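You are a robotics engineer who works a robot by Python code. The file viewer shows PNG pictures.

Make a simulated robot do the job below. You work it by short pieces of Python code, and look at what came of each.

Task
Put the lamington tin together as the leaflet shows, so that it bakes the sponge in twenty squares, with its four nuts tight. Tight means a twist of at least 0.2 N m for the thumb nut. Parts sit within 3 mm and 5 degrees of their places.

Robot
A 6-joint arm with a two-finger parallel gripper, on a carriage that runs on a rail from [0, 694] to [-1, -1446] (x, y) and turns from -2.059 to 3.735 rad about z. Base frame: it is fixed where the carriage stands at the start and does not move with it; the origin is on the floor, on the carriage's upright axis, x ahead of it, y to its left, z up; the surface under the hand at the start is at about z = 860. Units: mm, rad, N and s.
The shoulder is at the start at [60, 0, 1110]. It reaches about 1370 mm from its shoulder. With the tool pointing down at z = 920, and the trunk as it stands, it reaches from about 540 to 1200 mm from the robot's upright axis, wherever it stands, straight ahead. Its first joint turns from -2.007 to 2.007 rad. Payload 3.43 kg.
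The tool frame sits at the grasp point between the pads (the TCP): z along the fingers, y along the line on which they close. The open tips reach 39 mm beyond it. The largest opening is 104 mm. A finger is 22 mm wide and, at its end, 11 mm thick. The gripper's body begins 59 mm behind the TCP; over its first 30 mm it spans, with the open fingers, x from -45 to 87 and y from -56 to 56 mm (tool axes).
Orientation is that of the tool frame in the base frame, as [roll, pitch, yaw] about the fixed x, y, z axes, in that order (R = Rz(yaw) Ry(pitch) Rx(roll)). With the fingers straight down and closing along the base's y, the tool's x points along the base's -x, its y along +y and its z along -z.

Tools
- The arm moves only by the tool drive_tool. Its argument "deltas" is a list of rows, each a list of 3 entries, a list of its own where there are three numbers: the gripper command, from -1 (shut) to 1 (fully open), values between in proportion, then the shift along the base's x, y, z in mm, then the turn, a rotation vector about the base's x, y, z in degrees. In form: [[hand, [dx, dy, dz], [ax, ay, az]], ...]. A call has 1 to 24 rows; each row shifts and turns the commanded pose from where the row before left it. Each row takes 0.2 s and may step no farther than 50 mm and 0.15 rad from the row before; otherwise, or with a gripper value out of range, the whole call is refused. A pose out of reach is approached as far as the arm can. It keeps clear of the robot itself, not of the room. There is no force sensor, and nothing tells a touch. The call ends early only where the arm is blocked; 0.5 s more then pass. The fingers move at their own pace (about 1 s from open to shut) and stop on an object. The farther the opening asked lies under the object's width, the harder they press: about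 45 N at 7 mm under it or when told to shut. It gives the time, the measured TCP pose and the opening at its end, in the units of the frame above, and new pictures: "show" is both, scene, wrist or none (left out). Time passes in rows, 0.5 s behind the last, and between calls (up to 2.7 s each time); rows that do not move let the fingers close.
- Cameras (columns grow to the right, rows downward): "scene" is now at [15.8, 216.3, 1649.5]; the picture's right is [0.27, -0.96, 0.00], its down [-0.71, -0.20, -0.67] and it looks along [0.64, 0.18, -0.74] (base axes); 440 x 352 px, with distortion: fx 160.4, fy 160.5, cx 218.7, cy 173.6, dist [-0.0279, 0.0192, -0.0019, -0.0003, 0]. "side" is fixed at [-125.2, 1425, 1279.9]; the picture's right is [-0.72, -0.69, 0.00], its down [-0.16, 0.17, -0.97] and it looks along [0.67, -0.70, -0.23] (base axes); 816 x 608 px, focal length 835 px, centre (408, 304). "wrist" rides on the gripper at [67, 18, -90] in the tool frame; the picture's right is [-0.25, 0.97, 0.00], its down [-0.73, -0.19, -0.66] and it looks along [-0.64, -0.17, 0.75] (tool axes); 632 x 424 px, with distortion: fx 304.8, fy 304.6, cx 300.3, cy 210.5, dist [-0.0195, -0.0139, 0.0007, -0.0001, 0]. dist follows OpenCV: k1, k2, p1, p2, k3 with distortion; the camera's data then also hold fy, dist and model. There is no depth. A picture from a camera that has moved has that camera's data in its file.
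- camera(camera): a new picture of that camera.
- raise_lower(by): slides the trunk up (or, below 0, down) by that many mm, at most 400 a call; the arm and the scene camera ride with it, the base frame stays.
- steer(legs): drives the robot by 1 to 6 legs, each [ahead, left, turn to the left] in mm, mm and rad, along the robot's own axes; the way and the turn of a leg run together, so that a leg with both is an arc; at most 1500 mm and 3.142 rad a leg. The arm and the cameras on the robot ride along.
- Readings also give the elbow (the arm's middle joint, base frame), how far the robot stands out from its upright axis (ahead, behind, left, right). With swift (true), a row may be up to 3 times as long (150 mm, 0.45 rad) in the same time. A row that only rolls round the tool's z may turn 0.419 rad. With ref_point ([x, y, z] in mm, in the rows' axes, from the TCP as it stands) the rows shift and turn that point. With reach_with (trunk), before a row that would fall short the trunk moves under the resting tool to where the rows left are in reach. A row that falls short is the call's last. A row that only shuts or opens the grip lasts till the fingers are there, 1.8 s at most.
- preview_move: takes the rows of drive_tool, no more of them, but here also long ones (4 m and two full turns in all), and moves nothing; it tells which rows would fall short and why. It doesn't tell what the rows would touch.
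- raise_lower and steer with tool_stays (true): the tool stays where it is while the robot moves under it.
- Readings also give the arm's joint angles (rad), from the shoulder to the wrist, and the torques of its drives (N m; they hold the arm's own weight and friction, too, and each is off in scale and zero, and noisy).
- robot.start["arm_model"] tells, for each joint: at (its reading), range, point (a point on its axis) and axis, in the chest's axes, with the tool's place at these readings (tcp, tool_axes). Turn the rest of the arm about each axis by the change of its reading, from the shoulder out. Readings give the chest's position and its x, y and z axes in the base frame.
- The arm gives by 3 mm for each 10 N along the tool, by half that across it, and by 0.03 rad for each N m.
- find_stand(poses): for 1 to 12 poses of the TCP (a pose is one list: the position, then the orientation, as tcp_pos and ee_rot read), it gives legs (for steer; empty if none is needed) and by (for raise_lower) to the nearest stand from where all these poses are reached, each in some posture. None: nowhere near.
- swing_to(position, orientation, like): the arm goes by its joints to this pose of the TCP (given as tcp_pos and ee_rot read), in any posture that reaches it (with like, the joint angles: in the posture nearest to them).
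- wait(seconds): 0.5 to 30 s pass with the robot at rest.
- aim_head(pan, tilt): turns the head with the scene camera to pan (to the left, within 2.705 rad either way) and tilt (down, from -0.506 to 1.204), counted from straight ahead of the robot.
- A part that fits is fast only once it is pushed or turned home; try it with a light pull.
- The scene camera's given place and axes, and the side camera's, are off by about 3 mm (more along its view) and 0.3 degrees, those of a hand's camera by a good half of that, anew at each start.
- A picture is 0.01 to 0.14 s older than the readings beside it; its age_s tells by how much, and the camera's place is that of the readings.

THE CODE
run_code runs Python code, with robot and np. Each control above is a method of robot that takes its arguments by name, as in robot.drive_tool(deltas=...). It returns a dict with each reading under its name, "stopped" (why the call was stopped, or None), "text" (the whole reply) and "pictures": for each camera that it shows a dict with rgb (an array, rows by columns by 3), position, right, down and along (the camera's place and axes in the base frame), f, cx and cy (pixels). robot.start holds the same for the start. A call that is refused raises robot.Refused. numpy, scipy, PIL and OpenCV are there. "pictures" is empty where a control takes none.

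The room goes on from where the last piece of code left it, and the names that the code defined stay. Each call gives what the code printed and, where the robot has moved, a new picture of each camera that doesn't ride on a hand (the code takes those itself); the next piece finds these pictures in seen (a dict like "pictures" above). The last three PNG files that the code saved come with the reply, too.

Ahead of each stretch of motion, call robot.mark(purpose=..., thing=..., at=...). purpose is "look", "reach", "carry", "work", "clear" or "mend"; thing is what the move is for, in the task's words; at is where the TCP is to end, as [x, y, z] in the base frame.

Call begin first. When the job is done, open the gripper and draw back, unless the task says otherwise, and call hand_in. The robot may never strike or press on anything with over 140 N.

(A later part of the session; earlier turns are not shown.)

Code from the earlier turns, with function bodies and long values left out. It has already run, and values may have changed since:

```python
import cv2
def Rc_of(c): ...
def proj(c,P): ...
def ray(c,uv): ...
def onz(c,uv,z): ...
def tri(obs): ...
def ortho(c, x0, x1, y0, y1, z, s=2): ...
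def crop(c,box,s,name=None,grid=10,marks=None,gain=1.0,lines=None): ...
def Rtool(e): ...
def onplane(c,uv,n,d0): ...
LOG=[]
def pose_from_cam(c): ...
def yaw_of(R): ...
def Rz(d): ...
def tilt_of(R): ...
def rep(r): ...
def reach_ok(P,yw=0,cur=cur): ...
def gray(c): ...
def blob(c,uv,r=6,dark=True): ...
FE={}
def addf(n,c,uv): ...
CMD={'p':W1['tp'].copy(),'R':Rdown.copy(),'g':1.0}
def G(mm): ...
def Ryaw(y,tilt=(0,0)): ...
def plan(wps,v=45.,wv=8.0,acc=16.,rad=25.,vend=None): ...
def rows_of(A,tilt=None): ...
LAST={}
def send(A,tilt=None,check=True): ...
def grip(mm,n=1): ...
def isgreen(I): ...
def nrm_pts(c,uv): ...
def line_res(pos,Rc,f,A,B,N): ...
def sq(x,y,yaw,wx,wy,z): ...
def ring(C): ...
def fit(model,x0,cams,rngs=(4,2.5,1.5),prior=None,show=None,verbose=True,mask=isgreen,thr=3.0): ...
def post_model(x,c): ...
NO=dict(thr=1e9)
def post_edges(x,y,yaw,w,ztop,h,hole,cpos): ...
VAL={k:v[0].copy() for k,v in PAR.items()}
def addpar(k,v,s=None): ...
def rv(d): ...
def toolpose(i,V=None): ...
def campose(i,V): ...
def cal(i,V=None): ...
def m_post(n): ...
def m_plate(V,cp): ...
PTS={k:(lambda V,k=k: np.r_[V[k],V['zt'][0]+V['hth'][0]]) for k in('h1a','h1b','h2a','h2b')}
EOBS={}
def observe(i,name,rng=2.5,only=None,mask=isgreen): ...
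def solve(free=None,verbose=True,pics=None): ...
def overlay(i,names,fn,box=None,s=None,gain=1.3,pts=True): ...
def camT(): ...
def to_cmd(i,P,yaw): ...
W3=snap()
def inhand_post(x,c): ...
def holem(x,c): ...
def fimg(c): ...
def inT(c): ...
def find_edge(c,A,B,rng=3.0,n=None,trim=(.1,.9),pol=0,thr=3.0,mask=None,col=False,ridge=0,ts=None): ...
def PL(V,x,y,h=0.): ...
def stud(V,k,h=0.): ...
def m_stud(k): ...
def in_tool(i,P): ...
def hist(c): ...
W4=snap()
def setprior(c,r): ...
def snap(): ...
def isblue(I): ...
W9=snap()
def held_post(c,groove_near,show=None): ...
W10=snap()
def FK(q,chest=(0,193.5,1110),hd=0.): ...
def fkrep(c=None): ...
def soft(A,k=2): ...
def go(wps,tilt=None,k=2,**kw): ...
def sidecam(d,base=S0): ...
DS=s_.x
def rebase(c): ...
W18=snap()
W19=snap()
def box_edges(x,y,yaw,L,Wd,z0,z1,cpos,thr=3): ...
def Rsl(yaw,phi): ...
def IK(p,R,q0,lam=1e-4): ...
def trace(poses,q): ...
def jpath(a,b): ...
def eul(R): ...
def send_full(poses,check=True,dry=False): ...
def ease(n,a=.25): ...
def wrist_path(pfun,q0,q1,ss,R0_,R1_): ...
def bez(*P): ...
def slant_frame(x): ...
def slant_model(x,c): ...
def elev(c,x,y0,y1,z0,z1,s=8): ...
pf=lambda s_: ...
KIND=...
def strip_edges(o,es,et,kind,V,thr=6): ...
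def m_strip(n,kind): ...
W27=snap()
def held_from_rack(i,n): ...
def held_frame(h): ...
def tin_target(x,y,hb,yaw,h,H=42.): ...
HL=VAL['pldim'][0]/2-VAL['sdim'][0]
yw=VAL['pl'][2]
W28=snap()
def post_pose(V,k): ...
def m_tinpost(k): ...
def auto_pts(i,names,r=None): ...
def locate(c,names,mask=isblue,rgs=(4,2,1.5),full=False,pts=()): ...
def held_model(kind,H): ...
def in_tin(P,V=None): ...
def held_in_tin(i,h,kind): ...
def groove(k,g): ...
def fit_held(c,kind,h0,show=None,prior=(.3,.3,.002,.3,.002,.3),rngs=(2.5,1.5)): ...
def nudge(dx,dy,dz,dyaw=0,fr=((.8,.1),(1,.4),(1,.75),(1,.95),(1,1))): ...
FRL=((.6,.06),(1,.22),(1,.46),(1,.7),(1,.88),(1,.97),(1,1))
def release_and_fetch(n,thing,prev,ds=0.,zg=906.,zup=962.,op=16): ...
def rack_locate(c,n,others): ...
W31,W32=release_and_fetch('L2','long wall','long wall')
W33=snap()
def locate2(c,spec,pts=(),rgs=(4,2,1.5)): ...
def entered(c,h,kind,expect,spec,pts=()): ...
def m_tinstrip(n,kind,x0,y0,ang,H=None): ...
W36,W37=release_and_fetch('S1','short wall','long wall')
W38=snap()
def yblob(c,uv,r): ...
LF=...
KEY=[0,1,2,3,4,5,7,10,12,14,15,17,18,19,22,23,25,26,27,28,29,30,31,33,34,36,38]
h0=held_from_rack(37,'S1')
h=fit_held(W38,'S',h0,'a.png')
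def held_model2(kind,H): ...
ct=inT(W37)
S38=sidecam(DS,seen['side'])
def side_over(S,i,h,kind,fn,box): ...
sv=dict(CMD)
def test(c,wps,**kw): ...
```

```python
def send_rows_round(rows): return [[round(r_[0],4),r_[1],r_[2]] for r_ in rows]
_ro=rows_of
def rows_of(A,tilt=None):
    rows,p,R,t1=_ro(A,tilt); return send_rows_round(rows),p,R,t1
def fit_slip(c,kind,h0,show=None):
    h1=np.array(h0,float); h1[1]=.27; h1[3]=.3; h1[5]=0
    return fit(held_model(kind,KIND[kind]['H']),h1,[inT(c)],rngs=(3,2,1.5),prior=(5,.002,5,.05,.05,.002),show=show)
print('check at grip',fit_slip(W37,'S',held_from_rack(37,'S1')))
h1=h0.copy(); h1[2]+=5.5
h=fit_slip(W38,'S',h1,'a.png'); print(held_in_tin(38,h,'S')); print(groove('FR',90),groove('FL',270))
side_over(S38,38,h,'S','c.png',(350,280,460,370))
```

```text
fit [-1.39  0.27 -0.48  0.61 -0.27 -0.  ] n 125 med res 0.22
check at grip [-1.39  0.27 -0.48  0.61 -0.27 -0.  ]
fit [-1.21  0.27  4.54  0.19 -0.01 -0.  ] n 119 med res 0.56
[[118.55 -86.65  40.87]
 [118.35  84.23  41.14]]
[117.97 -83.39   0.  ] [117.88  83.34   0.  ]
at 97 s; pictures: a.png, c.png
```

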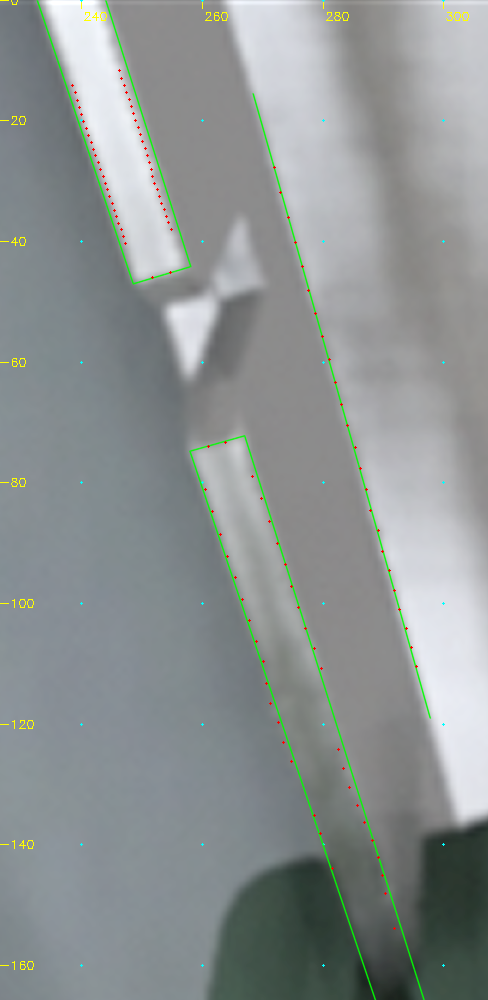

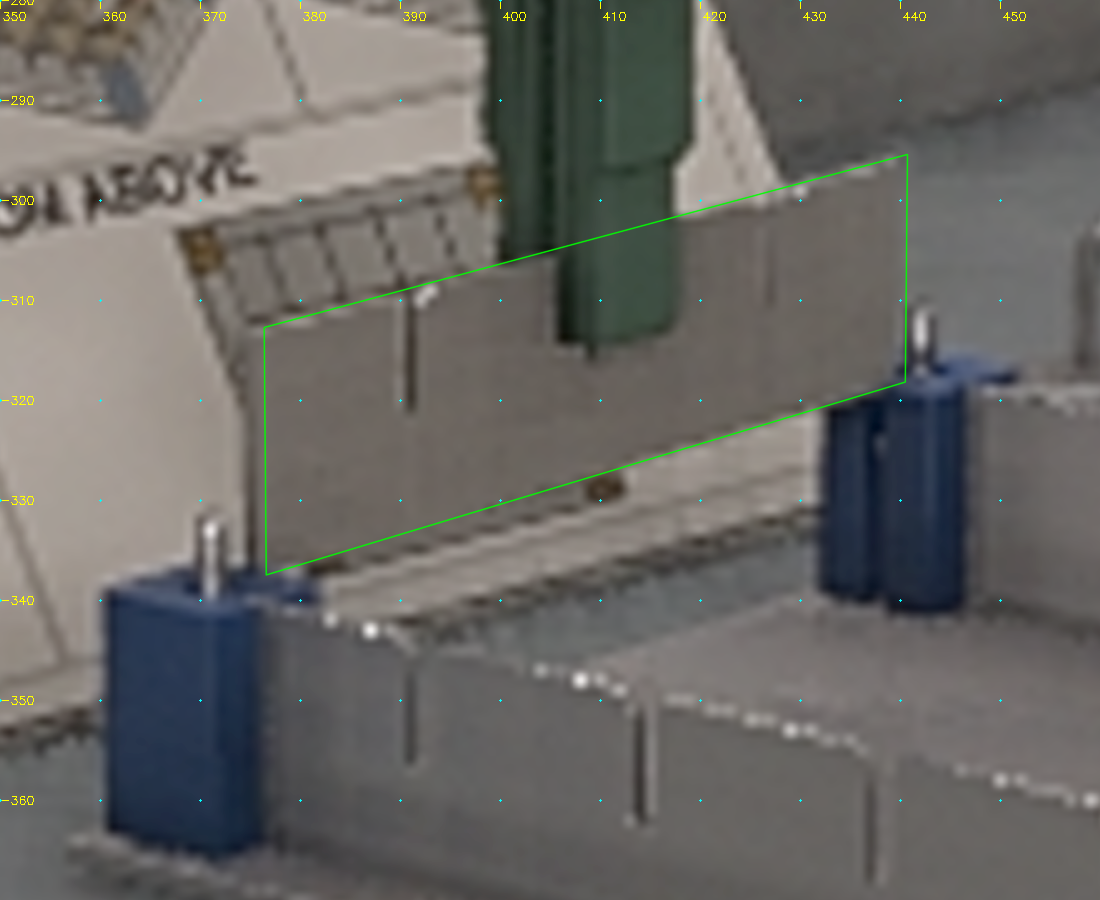

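```python
h0=h.copy()
def ipts(i,names):
    c=cal(i)
    for n in names:
        uv=proj(c,VAL[n]); r_=304.8*7/np.dot(VAL[n]-c['position'],c['along'])+1
        if 12<uv[0]<620 and 12<uv[1]<290:
            b=yblob(c,uv,r_)
            if np.linalg.norm(b-uv)<4: addf(n,c,b)
nudge(-.5,1.1,-6)
W39=snap(); ipts(39,['iBL','iTL']); locate2(W39,['wL']); hh=fit_slip(W39,'S',h0); e=held_in_tin(39,hh,'S'); print(e)
if abs(e[:,2].mean()-35)<1.3 and abs(e[0,2]-e[1,2])<1.5 and abs(hh[2]-h0[2])<1:
    nudge(117.9-e[:,0].mean(),0-e[:,1].mean(),-e[:,2].mean()-.7,fr=FRL)
    W40=snap(); ipts(40,['iBL','iTL']); locate2(W40,['wL']); hh=fit_slip(W40,'S',h0); e=held_in_tin(40,hh,'S'); print(e)
    overlay(40,['plate','wL'],'a.png')
```

```text
5 rows; cmd [840.13 426.17 947.39] yaw 93.77
t 97.9 tcp [840.2, 427.5, 948.1] yaw 93.77 tilt [-0.07  0.14 -0.  ] gap 2.8 stop None tq [-1.44, -51.13, -0.34, -11.34, -0.51, -0.46, -0.45]
q [0.244, 0.857, 0.0, 1.723, 0.003, 0.564, -1.307] FK-cmd [-0.15 -0.07  0.09] 0.04 [0.04 0.16]
pic 39 tool by cam [840.24 425.94 946.71] yaw 93.95 tilt [ 0.12  0.14 -0.  ]
{'wL': (91, 0.09), 'iBL': (2, 0.09), 'iTL': (2, 0.04)} sd [0.12 0.07 0.08 0.05 0.04 0.04]
actual-cmd [0.71 0.37 0.3  0.02 0.03 0.14]
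fit [-1.31  0.27  5.03  0.17 -0.02 -0.  ] n 121 med res 0.58
[[118.32 -85.2   34.3 ]
 [118.33  85.68  34.48]]
7 rows; cmd [839.72 425.9  912.3 ] yaw 93.77
t 99.5 tcp [839.6, 427.7, 912.3] yaw 93.94 tilt [0.04 0.21 0.  ] gap 2.8 stop None tq [0.16, -52.07, -2.07, -9.45, -0.14, -0.58, -0.98]
q [0.243, 0.897, 0.0, 1.728, 0.0, 0.52, -1.304] FK-cmd [-0.55  0.43  0.35] 0.07 [-0.06  0.18]
pic 40 tool by cam [839.77 425.93 912.86] yaw 93.93 tilt [-0.01  0.13  0.  ]
{'wL': (2, 0.1), 'iBL': (2, 0.09), 'iTL': (2, 0.03)} sd [0.2  0.14 0.14 0.06 0.04 0.05]
actual-cmd [0.45 0.42 0.6  0.13 0.02 0.2 ]
fit [-1.14  0.27  4.12  0.84 -0.01 -0.  ] n 115 med res 0.95
[[118.25 -85.55   0.44]
 [117.92  85.33   0.58]]
at 99 s; pictures: scene, side, a.png
```

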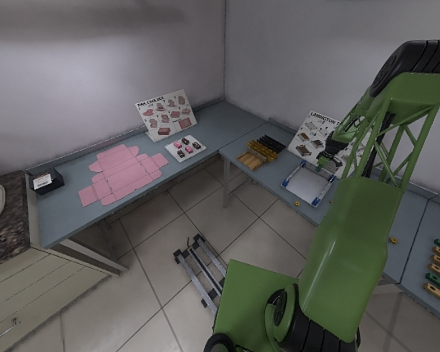

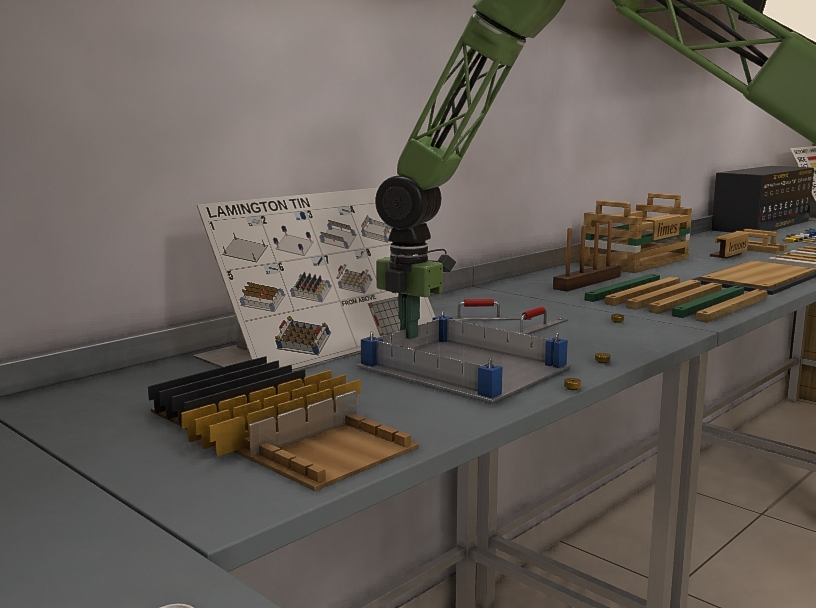

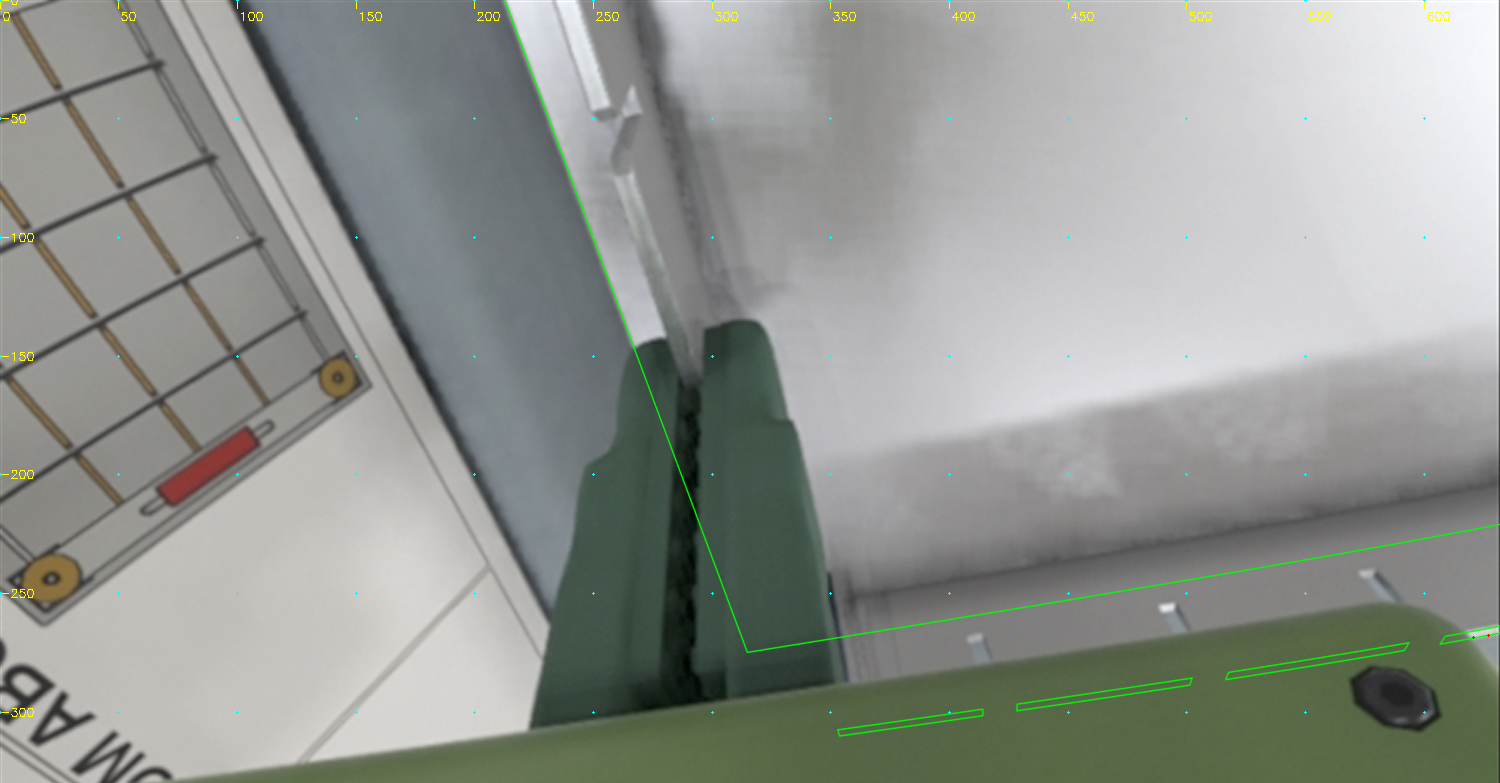

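```python
OFFR=np.array([-1.,1.0,.5])
W41,W42=release_and_fetch('S2','short wall','short wall')
h0=rack_locate(W42,'S2',['G1','G2','G3'])
h=fit_slip(W42,'S',h0)
assert 2<LAST['r']['finger_gap']<4
OFF=np.array([-.5,.8,0]); h0[1]=.15; h0[3:]=0
q=tin_target(-HL,0,49,yw+90,h0)-OFF
robot.mark(purpose='carry',thing='short wall',at=list(q-[0,0,49]))
go([(CMD['p'][0],CMD['p'][1],980,CMD['yaw'],None,25),(q[0],q[1],980,yw+90,None),(q[0],q[1],q[2],yw+90,None,12)],rad=[18,12])
W43=snap(); locate2(W43,['wL',('plate',[3,2])],pts=['n1'])
hh=fit_slip(W43,'S',h0,'a.png'); print(held_in_tin(43,hh,'S')); print(held_in_tin(43,h0,'S')); print(groove('NR',90),groove('NL',270))
overlay(43,['plate','pFL','pNL','wL'],'b.png')
```

```text
1 rows; cmd [839.72 425.9  912.3 ] yaw 93.77
t 100.0 tcp [838.7, 425.6, 911.9] yaw 93.94 tilt [ 0.05  0.09 -0.  ] gap 16.1 stop None tq [-1.39, -51.01, -0.11, -11.39, -0.6, -0.6, -0.49]
pic 41 tool by cam [839.24 426.36 912.33] yaw 93.93 tilt [-0.06  0.02 -0.  ]
16 rows; cmd [666.22 794.26 905.5 ] yaw 90.00
t 103.5 tcp [667.5, 795.0, 904.9] yaw 90.10 tilt [ 0.   -0.21  0.  ] gap 14.0 stop None tq [-1.29, -54.53, -0.64, -11.86, -0.5, -0.49, -0.28]
q [-0.229, 0.953, 0.0, 1.585, -0.003, 0.602, -0.763] FK-cmd [-0.06 -0.47 -0.59] 0.03 [-0.   -0.13]
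1 rows; cmd [666.22 794.26 905.5 ] yaw 90.00
t 104.1 tcp [667.1, 794.6, 905.0] yaw 90.10 tilt [ 0.   -0.21  0.  ] gap 2.8 stop None tq [-1.18, -53.4, -0.27, -13.63, -0.42, -0.53, -0.34]
pic 42 tool by cam [664.14 794.16 905.97] yaw 90.16 tilt [ 0.07 -0.27 -0.  ]
{(42, 'G1'): (41, 0.11), (42, 'G2'): (74, 0.08), (42, 'G3'): (56, 0.06)}
actual-cmd [ 0.29  0.07 -0.2   0.11  0.05 -0.28]
from rack [-0.93  1.28 -2.67  0.    0.05  0.06]
fit [-1.8   0.27 -1.47  0.43  0.03 -0.  ] n 120 med res 0.25
17 rows; cmd [605.85 410.33 954.6 ] yaw 93.77
t 107.8 tcp [605.7, 412.0, 954.5] yaw 93.71 tilt [0.03 0.38 0.  ] gap 2.8 stop None tq [-1.15, -41.06, -0.58, -4.59, -0.48, -0.55, -0.48]
q [0.143, 0.693, 0.0, 2.25, 0.009, 0.202, -1.208] FK-cmd [-0.38  0.    0.23] -0.21 [0.01 0.22]
pic 43 tool by cam [605.88 410.34 954.58] yaw 93.68 tilt [0.03 0.26 0.  ]
{'wL': (68, 0.2), 'plate': (38, 0.4), 'n1': (2, 0.24)} sd [0.12 0.11 0.15 0.06 0.04 0.03]
actual-cmd [ 0.41  0.5   0.16 -0.05  0.    0.3 ]
fit [-1.54  0.27 -2.62  0.09  0.04 -0.  ] n 127 med res 0.26
[[-117.03  -85.2    49.14]
 [-116.83   85.68   49.1 ]]
[[-116.98  -85.78   49.13]
 [-116.77   85.1    49.2 ]]
[-117.62  -83.57    0.  ] [-117.58   83.33    0.  ]
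at 108 s; pictures: scene, side, a.png, b.png
```

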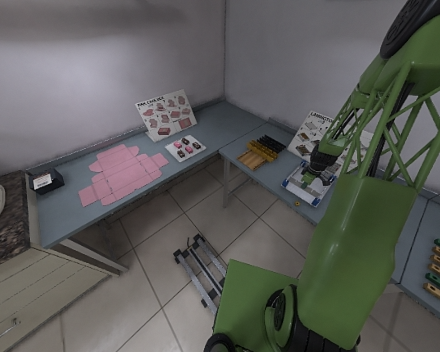

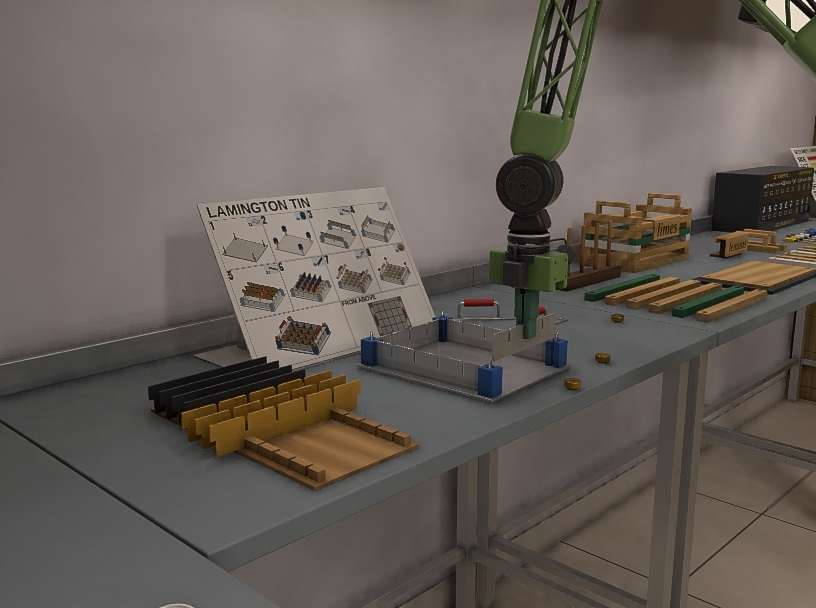

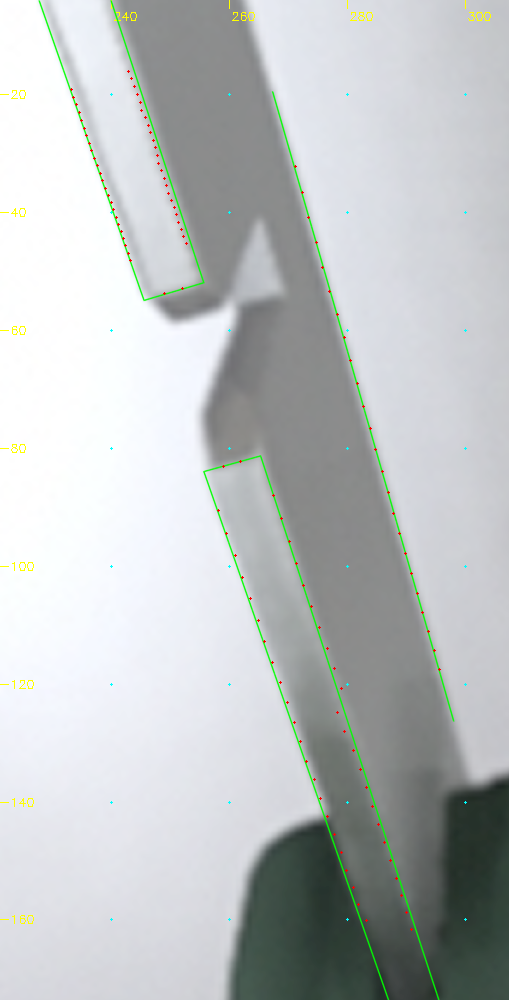

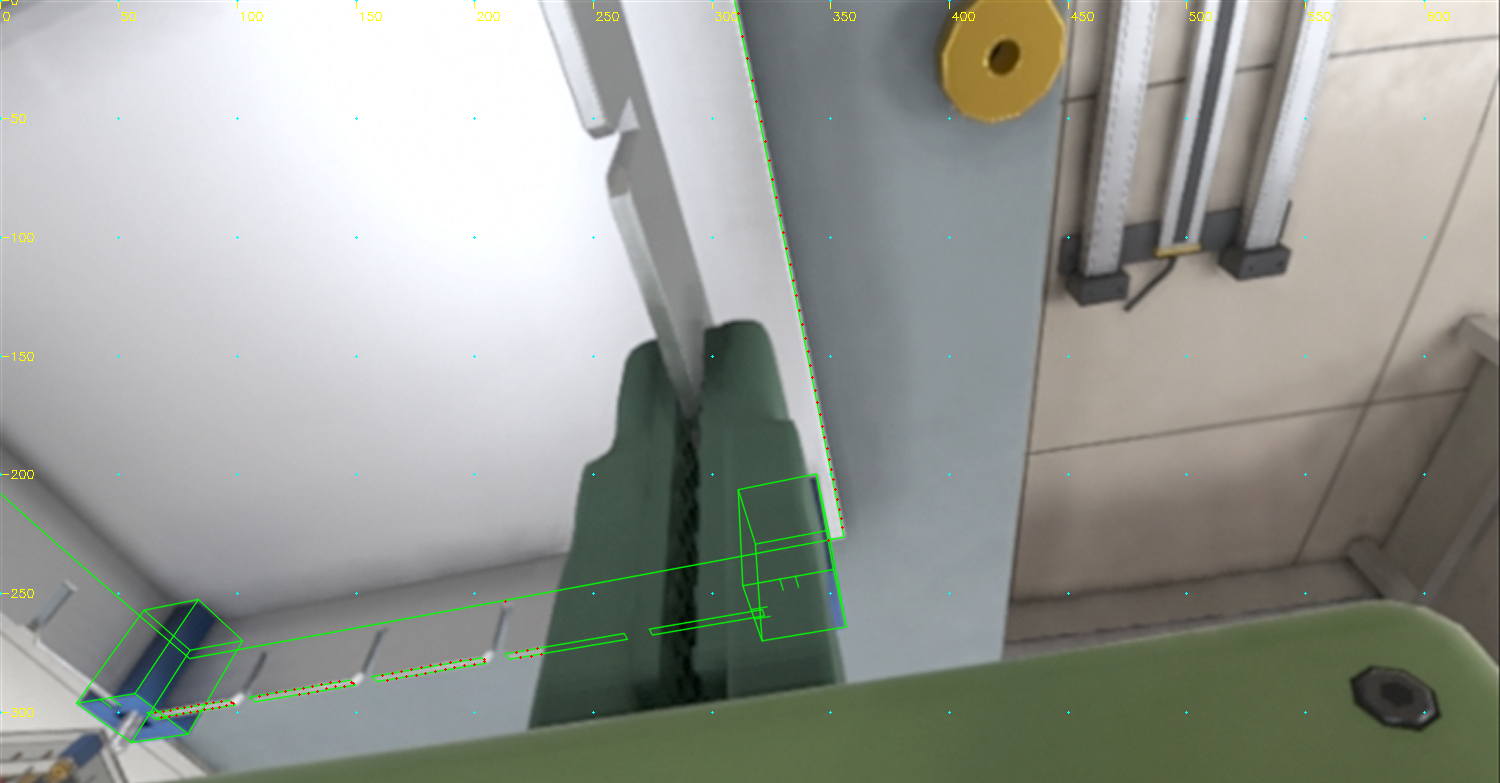

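```python
h0[0]=-1.3
SPEC=['wL',('plate',[3])]
nudge(-.65,0,-12)
W44=snap(); locate2(W44,SPEC,pts=['n1']); hh=fit_slip(W44,'S',h0); e=held_in_tin(44,h0,'S'); print(e)
if abs(e[:,2].mean()-37.1)<1.5 and abs(e[0,2]-e[1,2])<1.5 and abs(hh[2]-h0[2])<1.5:
    nudge(-117.6-e[:,0].mean(),0-e[:,1].mean(),-e[:,2].mean()-.7,fr=FRL)
    W45=snap(); locate2(W45,[('plate',[3])],pts=['n1']); hh=fit_slip(W45,'S',h0); e=held_in_tin(45,h0,'S'); print(e)
    overlay(45,['plate','wL'],'a.png')
```

```text
5 rows; cmd [605.2  410.29 942.6 ] yaw 93.77
t 109.0 tcp [606.8, 412.1, 943.2] yaw 93.54 tilt [-0.08  0.32 -0.  ] gap 2.8 stop None tq [-1.97, -40.86, -1.0, -4.54, -0.41, -0.55, -0.46]
q [0.143, 0.712, 0.0, 2.251, 0.01, 0.182, -1.21] FK-cmd [0.79 0.29 0.45] -0.15 [0.01 0.22]
pic 44 tool by cam [606.06 410.16 942.6 ] yaw 93.72 tilt [ 0.04  0.17 -0.  ]
{'wL': (71, 0.2), 'plate': (36, 0.46), 'n1': (2, 0.19)} sd [0.11 0.1  0.14 0.06 0.04 0.03]
actual-cmd [ 1.12  0.7   0.27 -0.09 -0.05  0.26]
fit [-1.55  0.27 -2.55  0.11  0.03 -0.  ] n 128 med res 0.27
[[-116.94  -85.3    37.32]
 [-116.62   85.58   37.22]]
7 rows; cmd [604.39 410.1  904.63] yaw 93.77
t 110.6 tcp [604.7, 410.9, 906.6] yaw 93.71 tilt [-0.07  0.26  0.  ] gap 2.8 stop None tq [-0.27, -41.55, -0.8, -2.62, -0.9, 0.07, 0.37]
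q [0.141, 0.77, 0.0, 2.26, 0.009, 0.113, -1.21] FK-cmd [-0.58  0.63  1.89] 0.02 [0.02 0.1 ]
pic 45 tool by cam [604.85 410.84 906.82] yaw 93.77 tilt [0.21 0.14 0.  ]
{'plate': (37, 0.06), 'n1': (2, 0.05)} sd [0.09 0.11 0.24 0.06 0.06 0.05]
actual-cmd [ 0.6   0.35  2.35 -0.03  0.06  0.2 ]
fit [-1.46  0.27 -2.96  1.26  0.02 -0.  ] n 121 med res 0.42
[[-118.17  -85.68    1.27]
 [-118.03   85.2     1.49]]
at 111 s; pictures: scene, side, a.png
```

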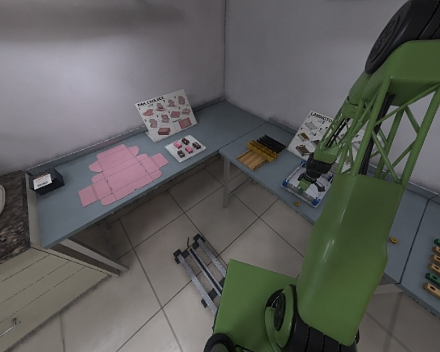

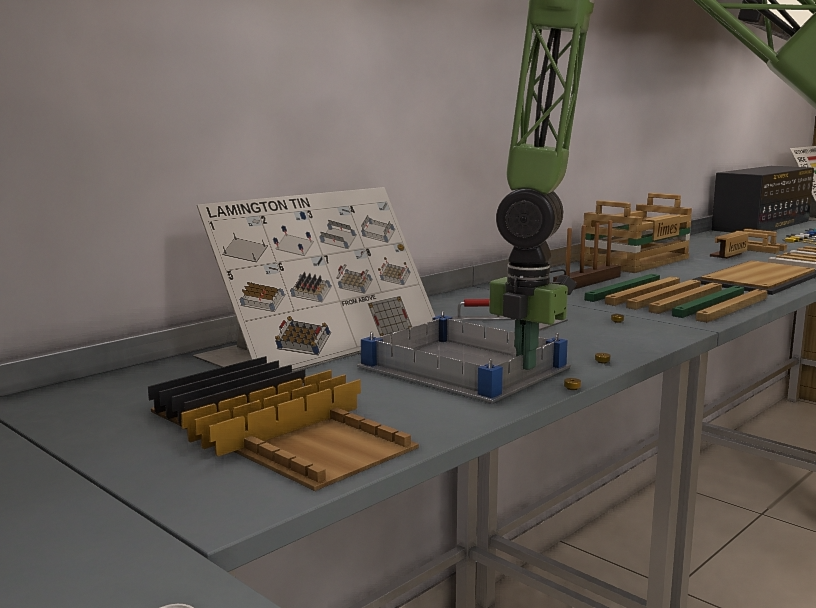

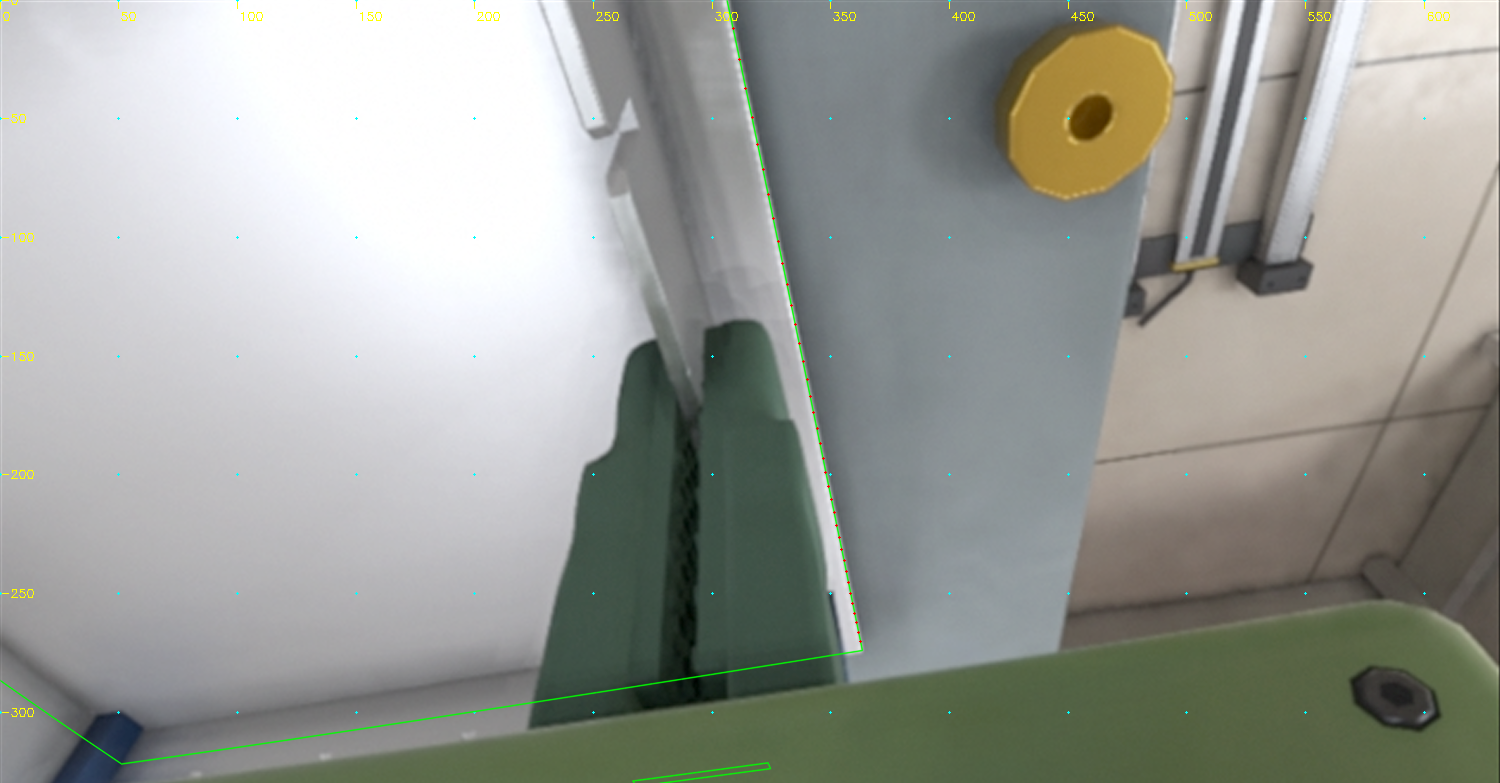

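```python
OFFR=np.array([-.2,.4,.2])
W46,W47=release_and_fetch('G1','long divider','short wall')
h0=rack_locate(W47,'G1',['G2','G3'])
print(LAST['r']['finger_gap'])
h=fit_held(W47,'G',h0,'a.png')
assert 1<LAST['r']['finger_gap']<4
OFF=np.array([-.5,.6,0]); h0[1]=.15; h0[3:]=0
q=tin_target(0.1,-47,49,yw,h0,41)-OFF
robot.mark(purpose='carry',thing='long divider',at=list(q-[0,0,49]))
go([(CMD['p'][0],CMD['p'][1],982,CMD['yaw'],None,25),(q[0],q[1],982,yw,None),(q[0],q[1],q[2],yw,None,12)],rad=[18,12])
W48=snap()
overlay(48,['plate','pFL','pFR','wL','wF','wR'],'b.png')
locate2(W46,[('plate',[3])],pts=['n1']); overlay(46,['wN'],'c.png',(200,0,400,280))
```

```text
1 rows; cmd [604.39 410.1  904.63] yaw 93.77
t 111.3 tcp [605.6, 411.1, 905.9] yaw 93.83 tilt [-0.07  0.14 -0.  ] gap 16.0 stop None tq [-2.19, -43.02, -2.0, -2.29, -0.42, -0.38, -0.25]
pic 46 tool by cam [603.91 409.96 905.7 ] yaw 93.78 tilt [0.03 0.15 0.  ]
16 rows; cmd [697.56 795.31 905.8 ] yaw 90.00
t 114.8 tcp [696.7, 798.3, 906.4] yaw 89.99 tilt [-0.23  0.09  0.  ] gap 14.2 stop None tq [-1.17, -56.05, -1.83, -12.63, -0.65, -0.55, -0.23]
q [-0.208, 0.974, 0.0, 1.517, -0.003, 0.653, -0.784] FK-cmd [-1.9   1.53  1.1 ] 0.02 [-0.17  0.02]
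1 rows; cmd [697.56 795.31 905.8 ] yaw 90.00
t 115.6 tcp [696.8, 798.3, 906.5] yaw 89.99 tilt [-0.11 -0.02 -0.  ] gap 2.7 stop None tq [-0.89, -55.22, -0.63, -13.37, -0.58, -0.51, -0.42]
pic 47 tool by cam [696.96 797.01 906.59] yaw 90.04 tilt [-0.13 -0.13 -0.  ]
{(47, 'G2'): (42, 0.12), (47, 'G3'): (72, 0.08)}
actual-cmd [-0.61  2.26  0.76  0.01 -0.14 -0.11]
from rack [ 1.86 -0.41 -0.4   0.   -0.14 -0.01]
2.7
fit [ 1.84  0.34 -0.4  -0.11 -0.14 -0.06] n 113 med res 0.10
19 rows; cmd [728.01 372.3  955.87] yaw 3.77
t 119.5 tcp [729.5, 373.4, 956.2] yaw 3.87 tilt [-0.27  0.1   0.  ] gap 2.7 stop None tq [-2.09, -45.62, -1.34, -8.96, -0.47, -0.29, -0.33]
q [0.264, 0.749, 0.0, 2.025, -0.009, 0.372, 0.255] FK-cmd [-0.54 -1.28  0.71] 0.02 [-0.26  0.18]
pic 48 tool by cam [728.01 372.89 956.73] yaw 3.89 tilt [-0.25  0.02 -0.  ]
{'plate': (11, 0.09), 'n1': (2, 0.02)} sd [0.08 0.12 0.21 0.06 0.06 0.06]
actual-cmd [-123.11   38.18  -49.89   90.03   -0.02    0.15]
at 120 s; pictures: scene, side, a.png, b.png, c.png
```

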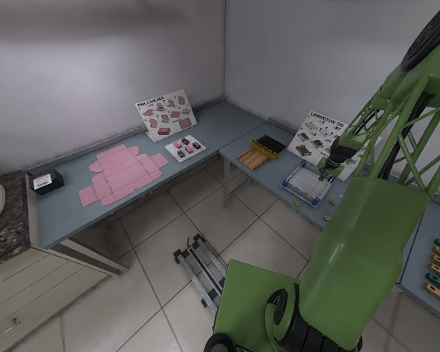

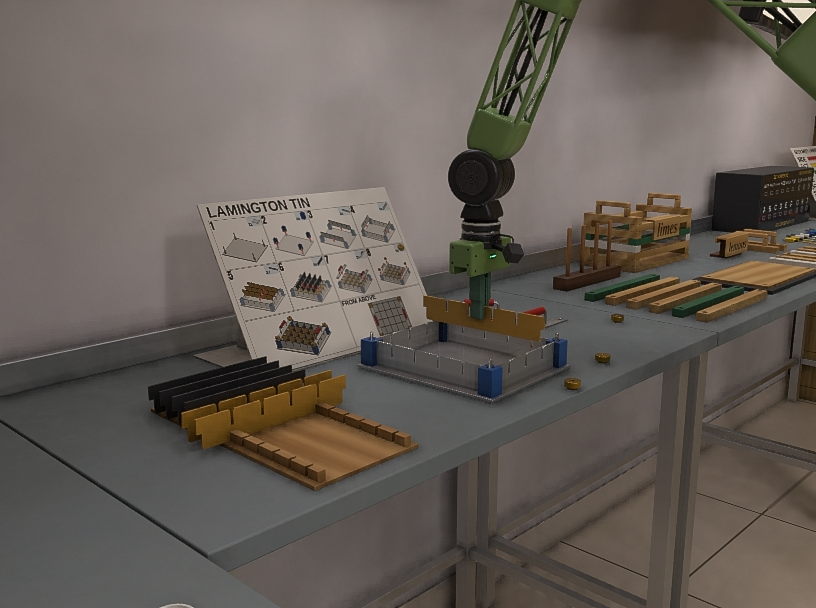

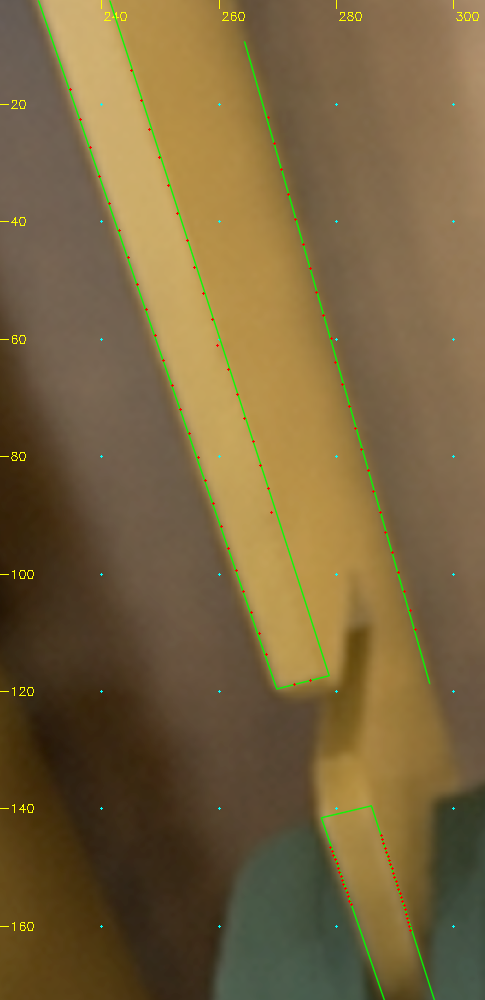

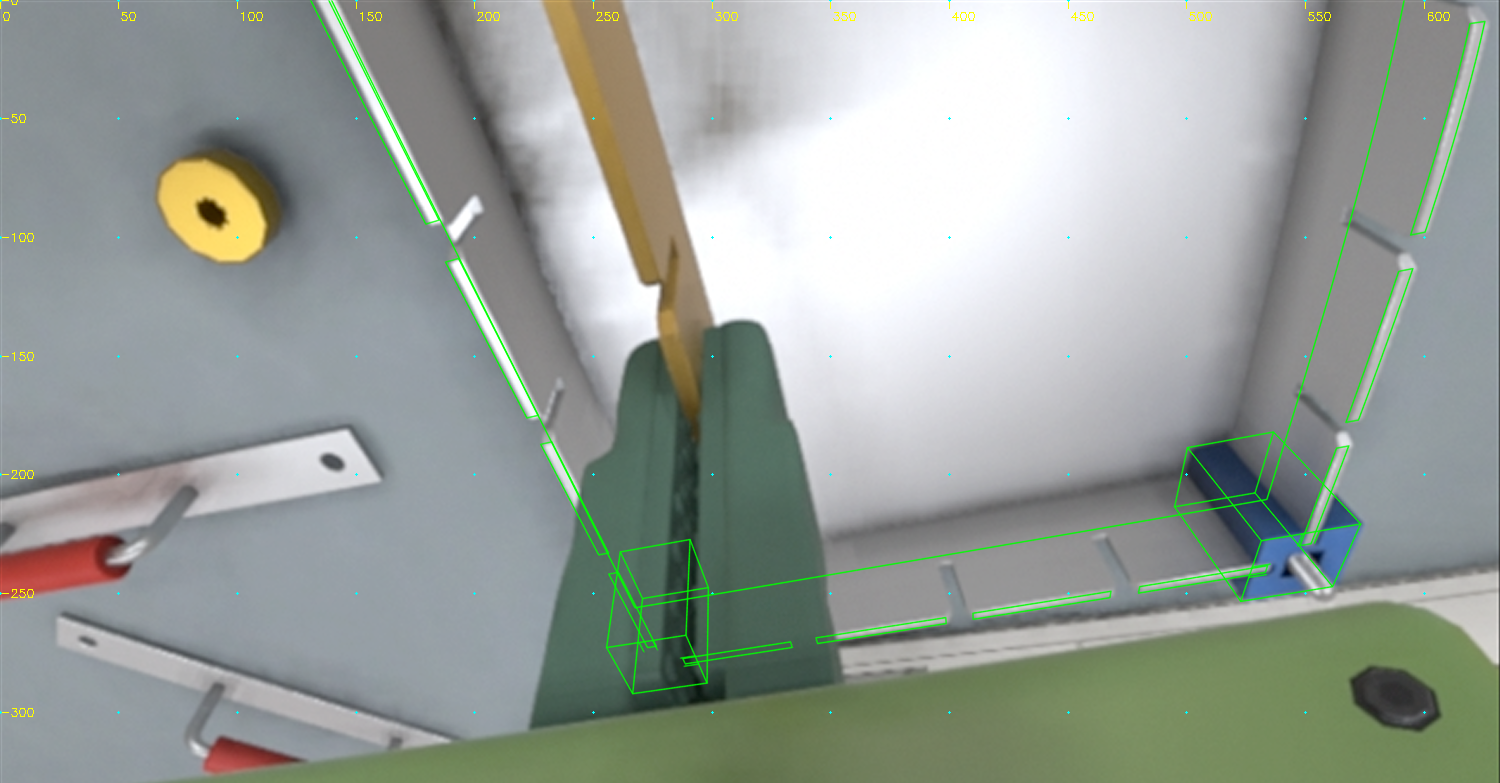

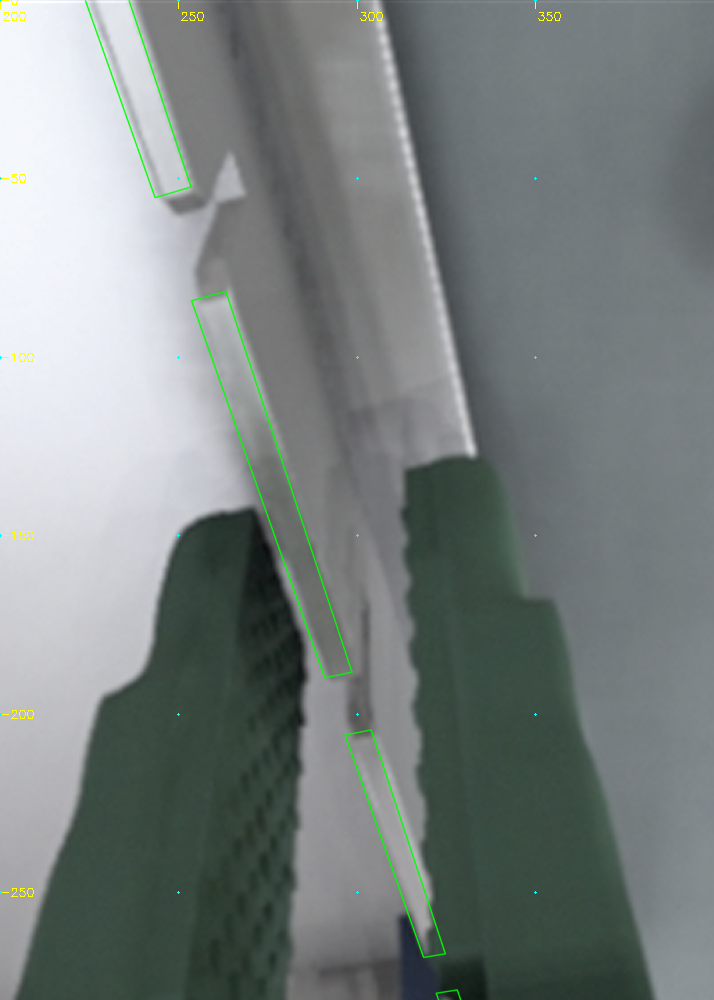

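```python
for k in [(31,'wR'),(36,'wL')]: EOBS.pop(k,None)
auto_pts(48,['n3','h1a','h2a']); ipts(41,['iBL','iTL']); observe(41,'plate',3,only=[1],mask=isblue)
KEY=[0,1,2,3,4,5,7,10,12,14,15,17,19,22,23,25,28,29,33,34,38,39,41,43,44,45,46,48]
TIN=['wL','wR','wF','wN','pFL','pFR','pNL','pNR']
for rg in (3,2,1.5):
    for n in ('wL','wR','wF'): observe(48,n,rg)
    observe(48,'pFL',rg,only=[0,3,6,9,5,11]); observe(46,'wN',rg); observe(41,'wF',rg); observe(43,'wF',rg); observe(44,'wF',rg)
    solve(verbose=['he_t','he_r','zt','pl','pldim','stdim','c48']+TIN if rg==1.5 else False,pics=KEY)
print({k:v for k,v in solve.res.items() if k[0] in(41,46,48)}); hist(W48)
def held_model(kind,H):
    def f(h,c):
        o,es,et,eu=held_frame(h); T=2.85
        E=[]
        for j,e in enumerate(strip_edges(o,es,et,kind,VAL,thr=3)):
            op=dict(e[2]); op['pol']=0
            if 'n' in op and op['n']==10: op['n']=24
            if min(e[0][0],e[1][0])>60 or max(e[0][0],e[1][0])<14: op=NO
            A,B=e[0],e[1]
            if abs(A[0]-B[0])>5 and op is not NO:
                t0,t1=sorted(np.clip([(13-A[0])/(B[0]-A[0]),(58-A[0])/(B[0]-A[0])],.05,.95)); op['trim']=(t0,t1); op['n']=int(np.clip(abs((t1-t0)*(B[0]-A[0]))*.7,3,24))
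            E.append((A,B,op))
        b=o-eu*H+et*T/2
        E.append((b+es*(o[0]-52),b+es*(o[0]-8),dict(n=24,thr=3)))
        return E
    return f
h=fit_held(W48,'G',h0,'a.png'); hs=fit_slip(W48,'G',h0); print(held_in_tin(48,h,'G')); print(held_in_tin(48,h0,'G'))
def wall_pt(n,s):
    x0,y0,ang={'wR':(0,-94,0),'wL':(0,94,0),'wF':(117.5,0,90),'wN':(-117.5,0,90)}[n]; d=VAL[n]; R=Rz(ang+d[2])
    return np.array([x0,y0,0])+R@[d[0]+s,d[1],0]
print(wall_pt('wN',-47),wall_pt('wF',-47))
overlay(48,['pFL','wL','wF','wR'],'b.png')
```

```text
he_t [-0.1   1.07 -1.47] +- [0.15 0.14 0.39]
he_r [ 0.1  -0.11 -0.02] +- [0.02 0.03 0.04]
zt [860.32] +- [0.43]
pl [722.28 419.83   3.8 ] +- [0.14 0.11 0.04]
pldim [270.13 223.11   6.17] +- [0.18 0.15 0.18]
stdim [ 46.94   3.97 217.78 171.   245.13 198.     2.86   2.81] +- [0.05 0.02 0.25 0.2  0.31 1.5  0.03 0.06]
pNR [ 0.   -0.13 -0.15] +- [0.12 0.17 0.29]
pFR [ 0.4  -0.05 -0.36] +- [0.09 0.08 0.22]
pFL [ 0.38  0.03 -0.35] +- [0.1  0.08 0.18]
pNL [0. 0. 0.] +- [0.4 0.4 1.5]
wR [-0.59  0.4   0.17] +- [0.1  0.13 0.07]
wL [ 1.13 -0.1  -0.04] +- [0.11 0.12 0.05]
wF [-0.21  0.66  0.38] +- [0.09 0.12 0.06]
wN [0.37 0.66 0.29] +- [0.18 0.12 0.07]
c48 [ 0.68 -0.35 -0.33 -0.02  0.01 -0.07] +- [0.14 0.16 0.13 0.04 0.04 0.03]
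{(46, 'plate'): (11, 0.06), (41, 'plate'): (31, 0.61), (48, 'wL'): (72, 0.23), (48, 'wR'): (56, 0.22), (48, 'wF'): (64, 0.23), (48, 'pFL'): (50, 0.15), (46, 'wN'): (44, 0.33), (41, 'wF'): (42, 0.36), (48, 'h1a'): (2, 0.02), (48, 'n3'): (2, 0.08), (46, 'n1'): (2, 0.04), (41, 'iBL'): (2, 0.15), (41, 'iTL'): (2, 0.06)}
actual-cmd [ 0.68  0.24  0.53  0.05 -0.27  0.03]
fit [ 1.51  0.3  -0.4  -0.04  0.   -0.19] n 70 med res 0.14
fit [ 1.55  0.27 -0.87 -0.01  0.02 -0.  ] n 70 med res 0.13
[[-120.85  -47.9    49.43]
 [ 124.28  -47.04   49.2 ]]
[[-121.21  -47.68   49.43]
 [ 123.93  -47.62   49.2 ]]
[-117.93  -46.63    0.  ] [117.16 -47.21   0.  ]
at 120 s; pictures: a.png, b.png
```

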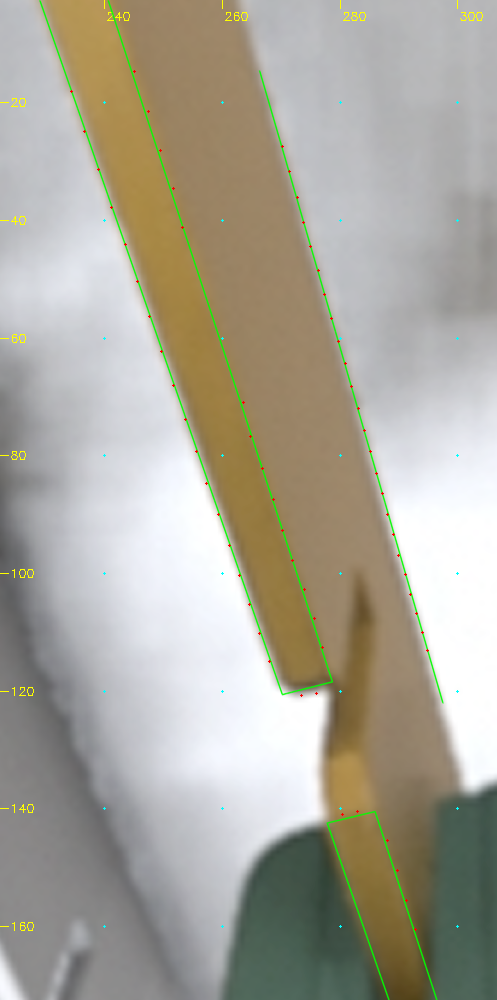

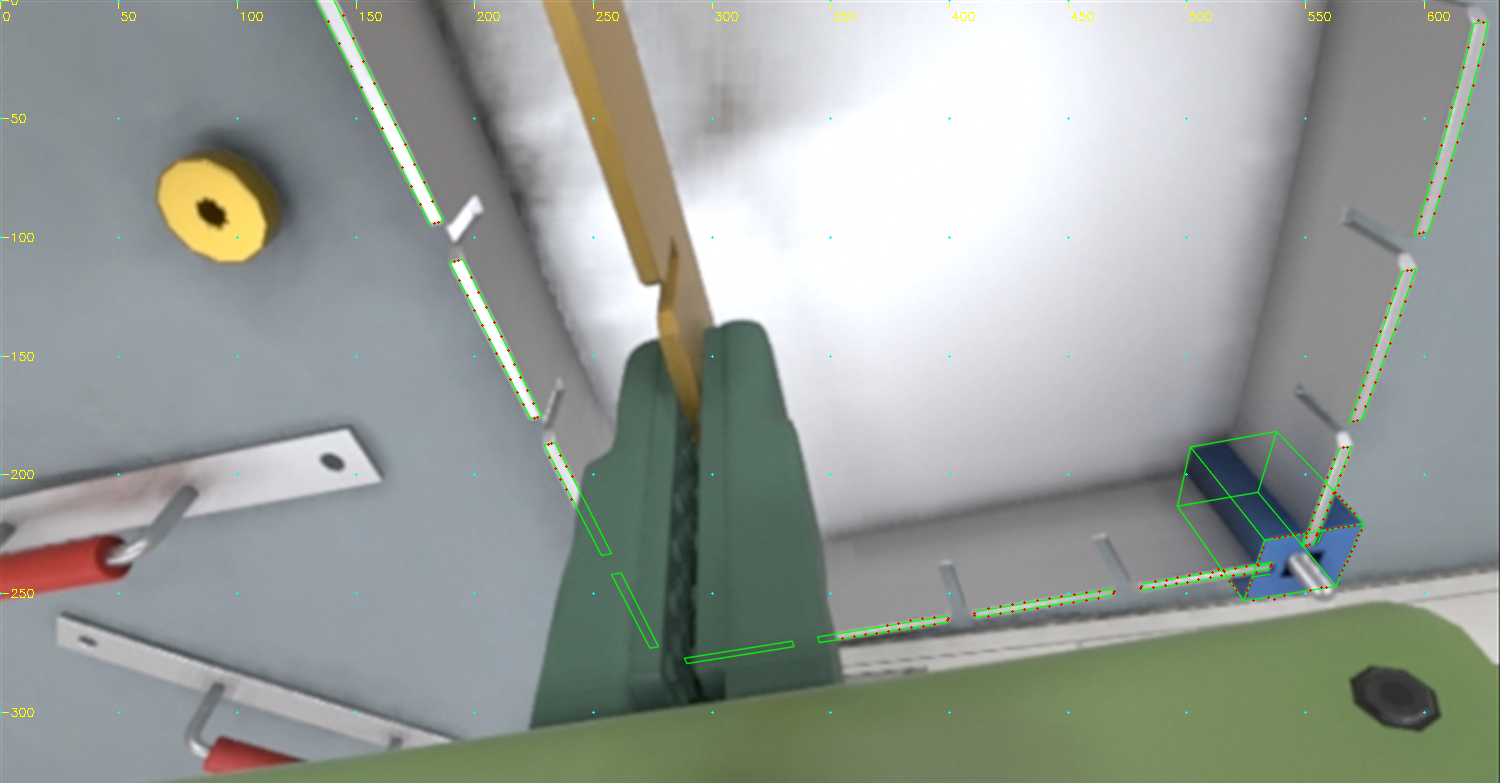

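```python
SPECG=['wL','wR','wF',('pFL',[0,3,6,9,5,11])]
h0[0]=1.7
nudge(-1.5,.6,-14)
W49=snap(); locate2(W49,SPECG,pts=['n3','h1a']); hh=fit_slip(W49,'G',h0); e=held_in_tin(49,h0,'G'); print(e)
FRG=((.6,.05),(1,.2),(1,.36),(1,.52),(1,.72),(1,.89),(1,.98),(1,1))
if abs(e[:,2].mean()-35.3)<1.5 and abs(e[0,2]-e[1,2])<1.5 and abs(hh[2]-h0[2])<1.5:
    nudge(np.clip(0-e[:,0].mean(),-.6,.6),-46.95-e[:,1].mean(),-e[:,2].mean()-.7,fr=FRG)
    W50=snap(); locate2(W50,['wL','wR'],pts=['n3','h1a']); hh=fit_slip(W50,'G',h0); e=held_in_tin(50,h0,'G'); print(e)
    overlay(50,['wR','wL','wF'],'a.png')
```

```text
5 rows; cmd [726.47 372.8  941.87] yaw 3.77
t 120.7 tcp [727.6, 372.9, 942.2] yaw 3.87 tilt [-0.27  0.1   0.  ] gap 2.7 stop None tq [-1.09, -44.48, -1.3, -9.7, -0.56, -0.34, -0.29]
q [0.262, 0.768, 0.0, 2.028, -0.01, 0.347, 0.257] FK-cmd [ 0.97 -0.32  0.56] 0.08 [-0.21  0.02]
pic 49 tool by cam [726.09 373.74 942.74] yaw 3.93 tilt [-0.18 -0.09 -0.  ]
{'wL': (58, 0.23), 'wR': (59, 0.28), 'wF': (66, 0.23), 'pFL': (33, 0.11), 'h1a': (2, 0.15), 'n3': (2, 0.08)} sd [0.04 0.06 0.05 0.03 0.03 0.02]
actual-cmd [ 0.9   0.51  0.97  0.07 -0.25 -0.02]
fit [ 1.42  0.27 -0.89 -0.01  0.01 -0.  ] n 71 med res 0.15
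[[-122.28  -46.86   35.75]
 [ 122.86  -46.71   35.75]]
8 rows; cmd [726.19 372.62 905.42] yaw 3.77
t 122.5 tcp [726.8, 372.9, 909.4] yaw 3.87 tilt [-0.27  0.1   0.  ] gap 2.7 stop None tq [-0.89, -41.24, -0.87, -4.9, -0.44, -0.24, -0.13]
q [0.262, 0.815, 0.0, 2.035, -0.01, 0.295, 0.258] FK-cmd [-0.68 -0.66  2.25] 0.03 [-0.22  0.13]
pic 50 tool by cam [725.73 373.04 908.83] yaw 3.92 tilt [-0.17  0.01  0.  ]
{'wL': (7, 0.39), 'wR': (57, 0.17), 'h1a': (2, 0.06), 'n3': (2, 0.13)} sd [0.04 0.06 0.06 0.03 0.04 0.03]
actual-cmd [-0.39  0.1   2.42  0.17 -0.24  0.08]
fit [ 1.43  0.27 -0.96  0.51  0.01 -0.  ] n 61 med res 0.25
[[-123.94  -47.56    0.97]
 [ 121.19  -46.97    0.54]]
at 123 s; pictures: scene, side, a.png
```

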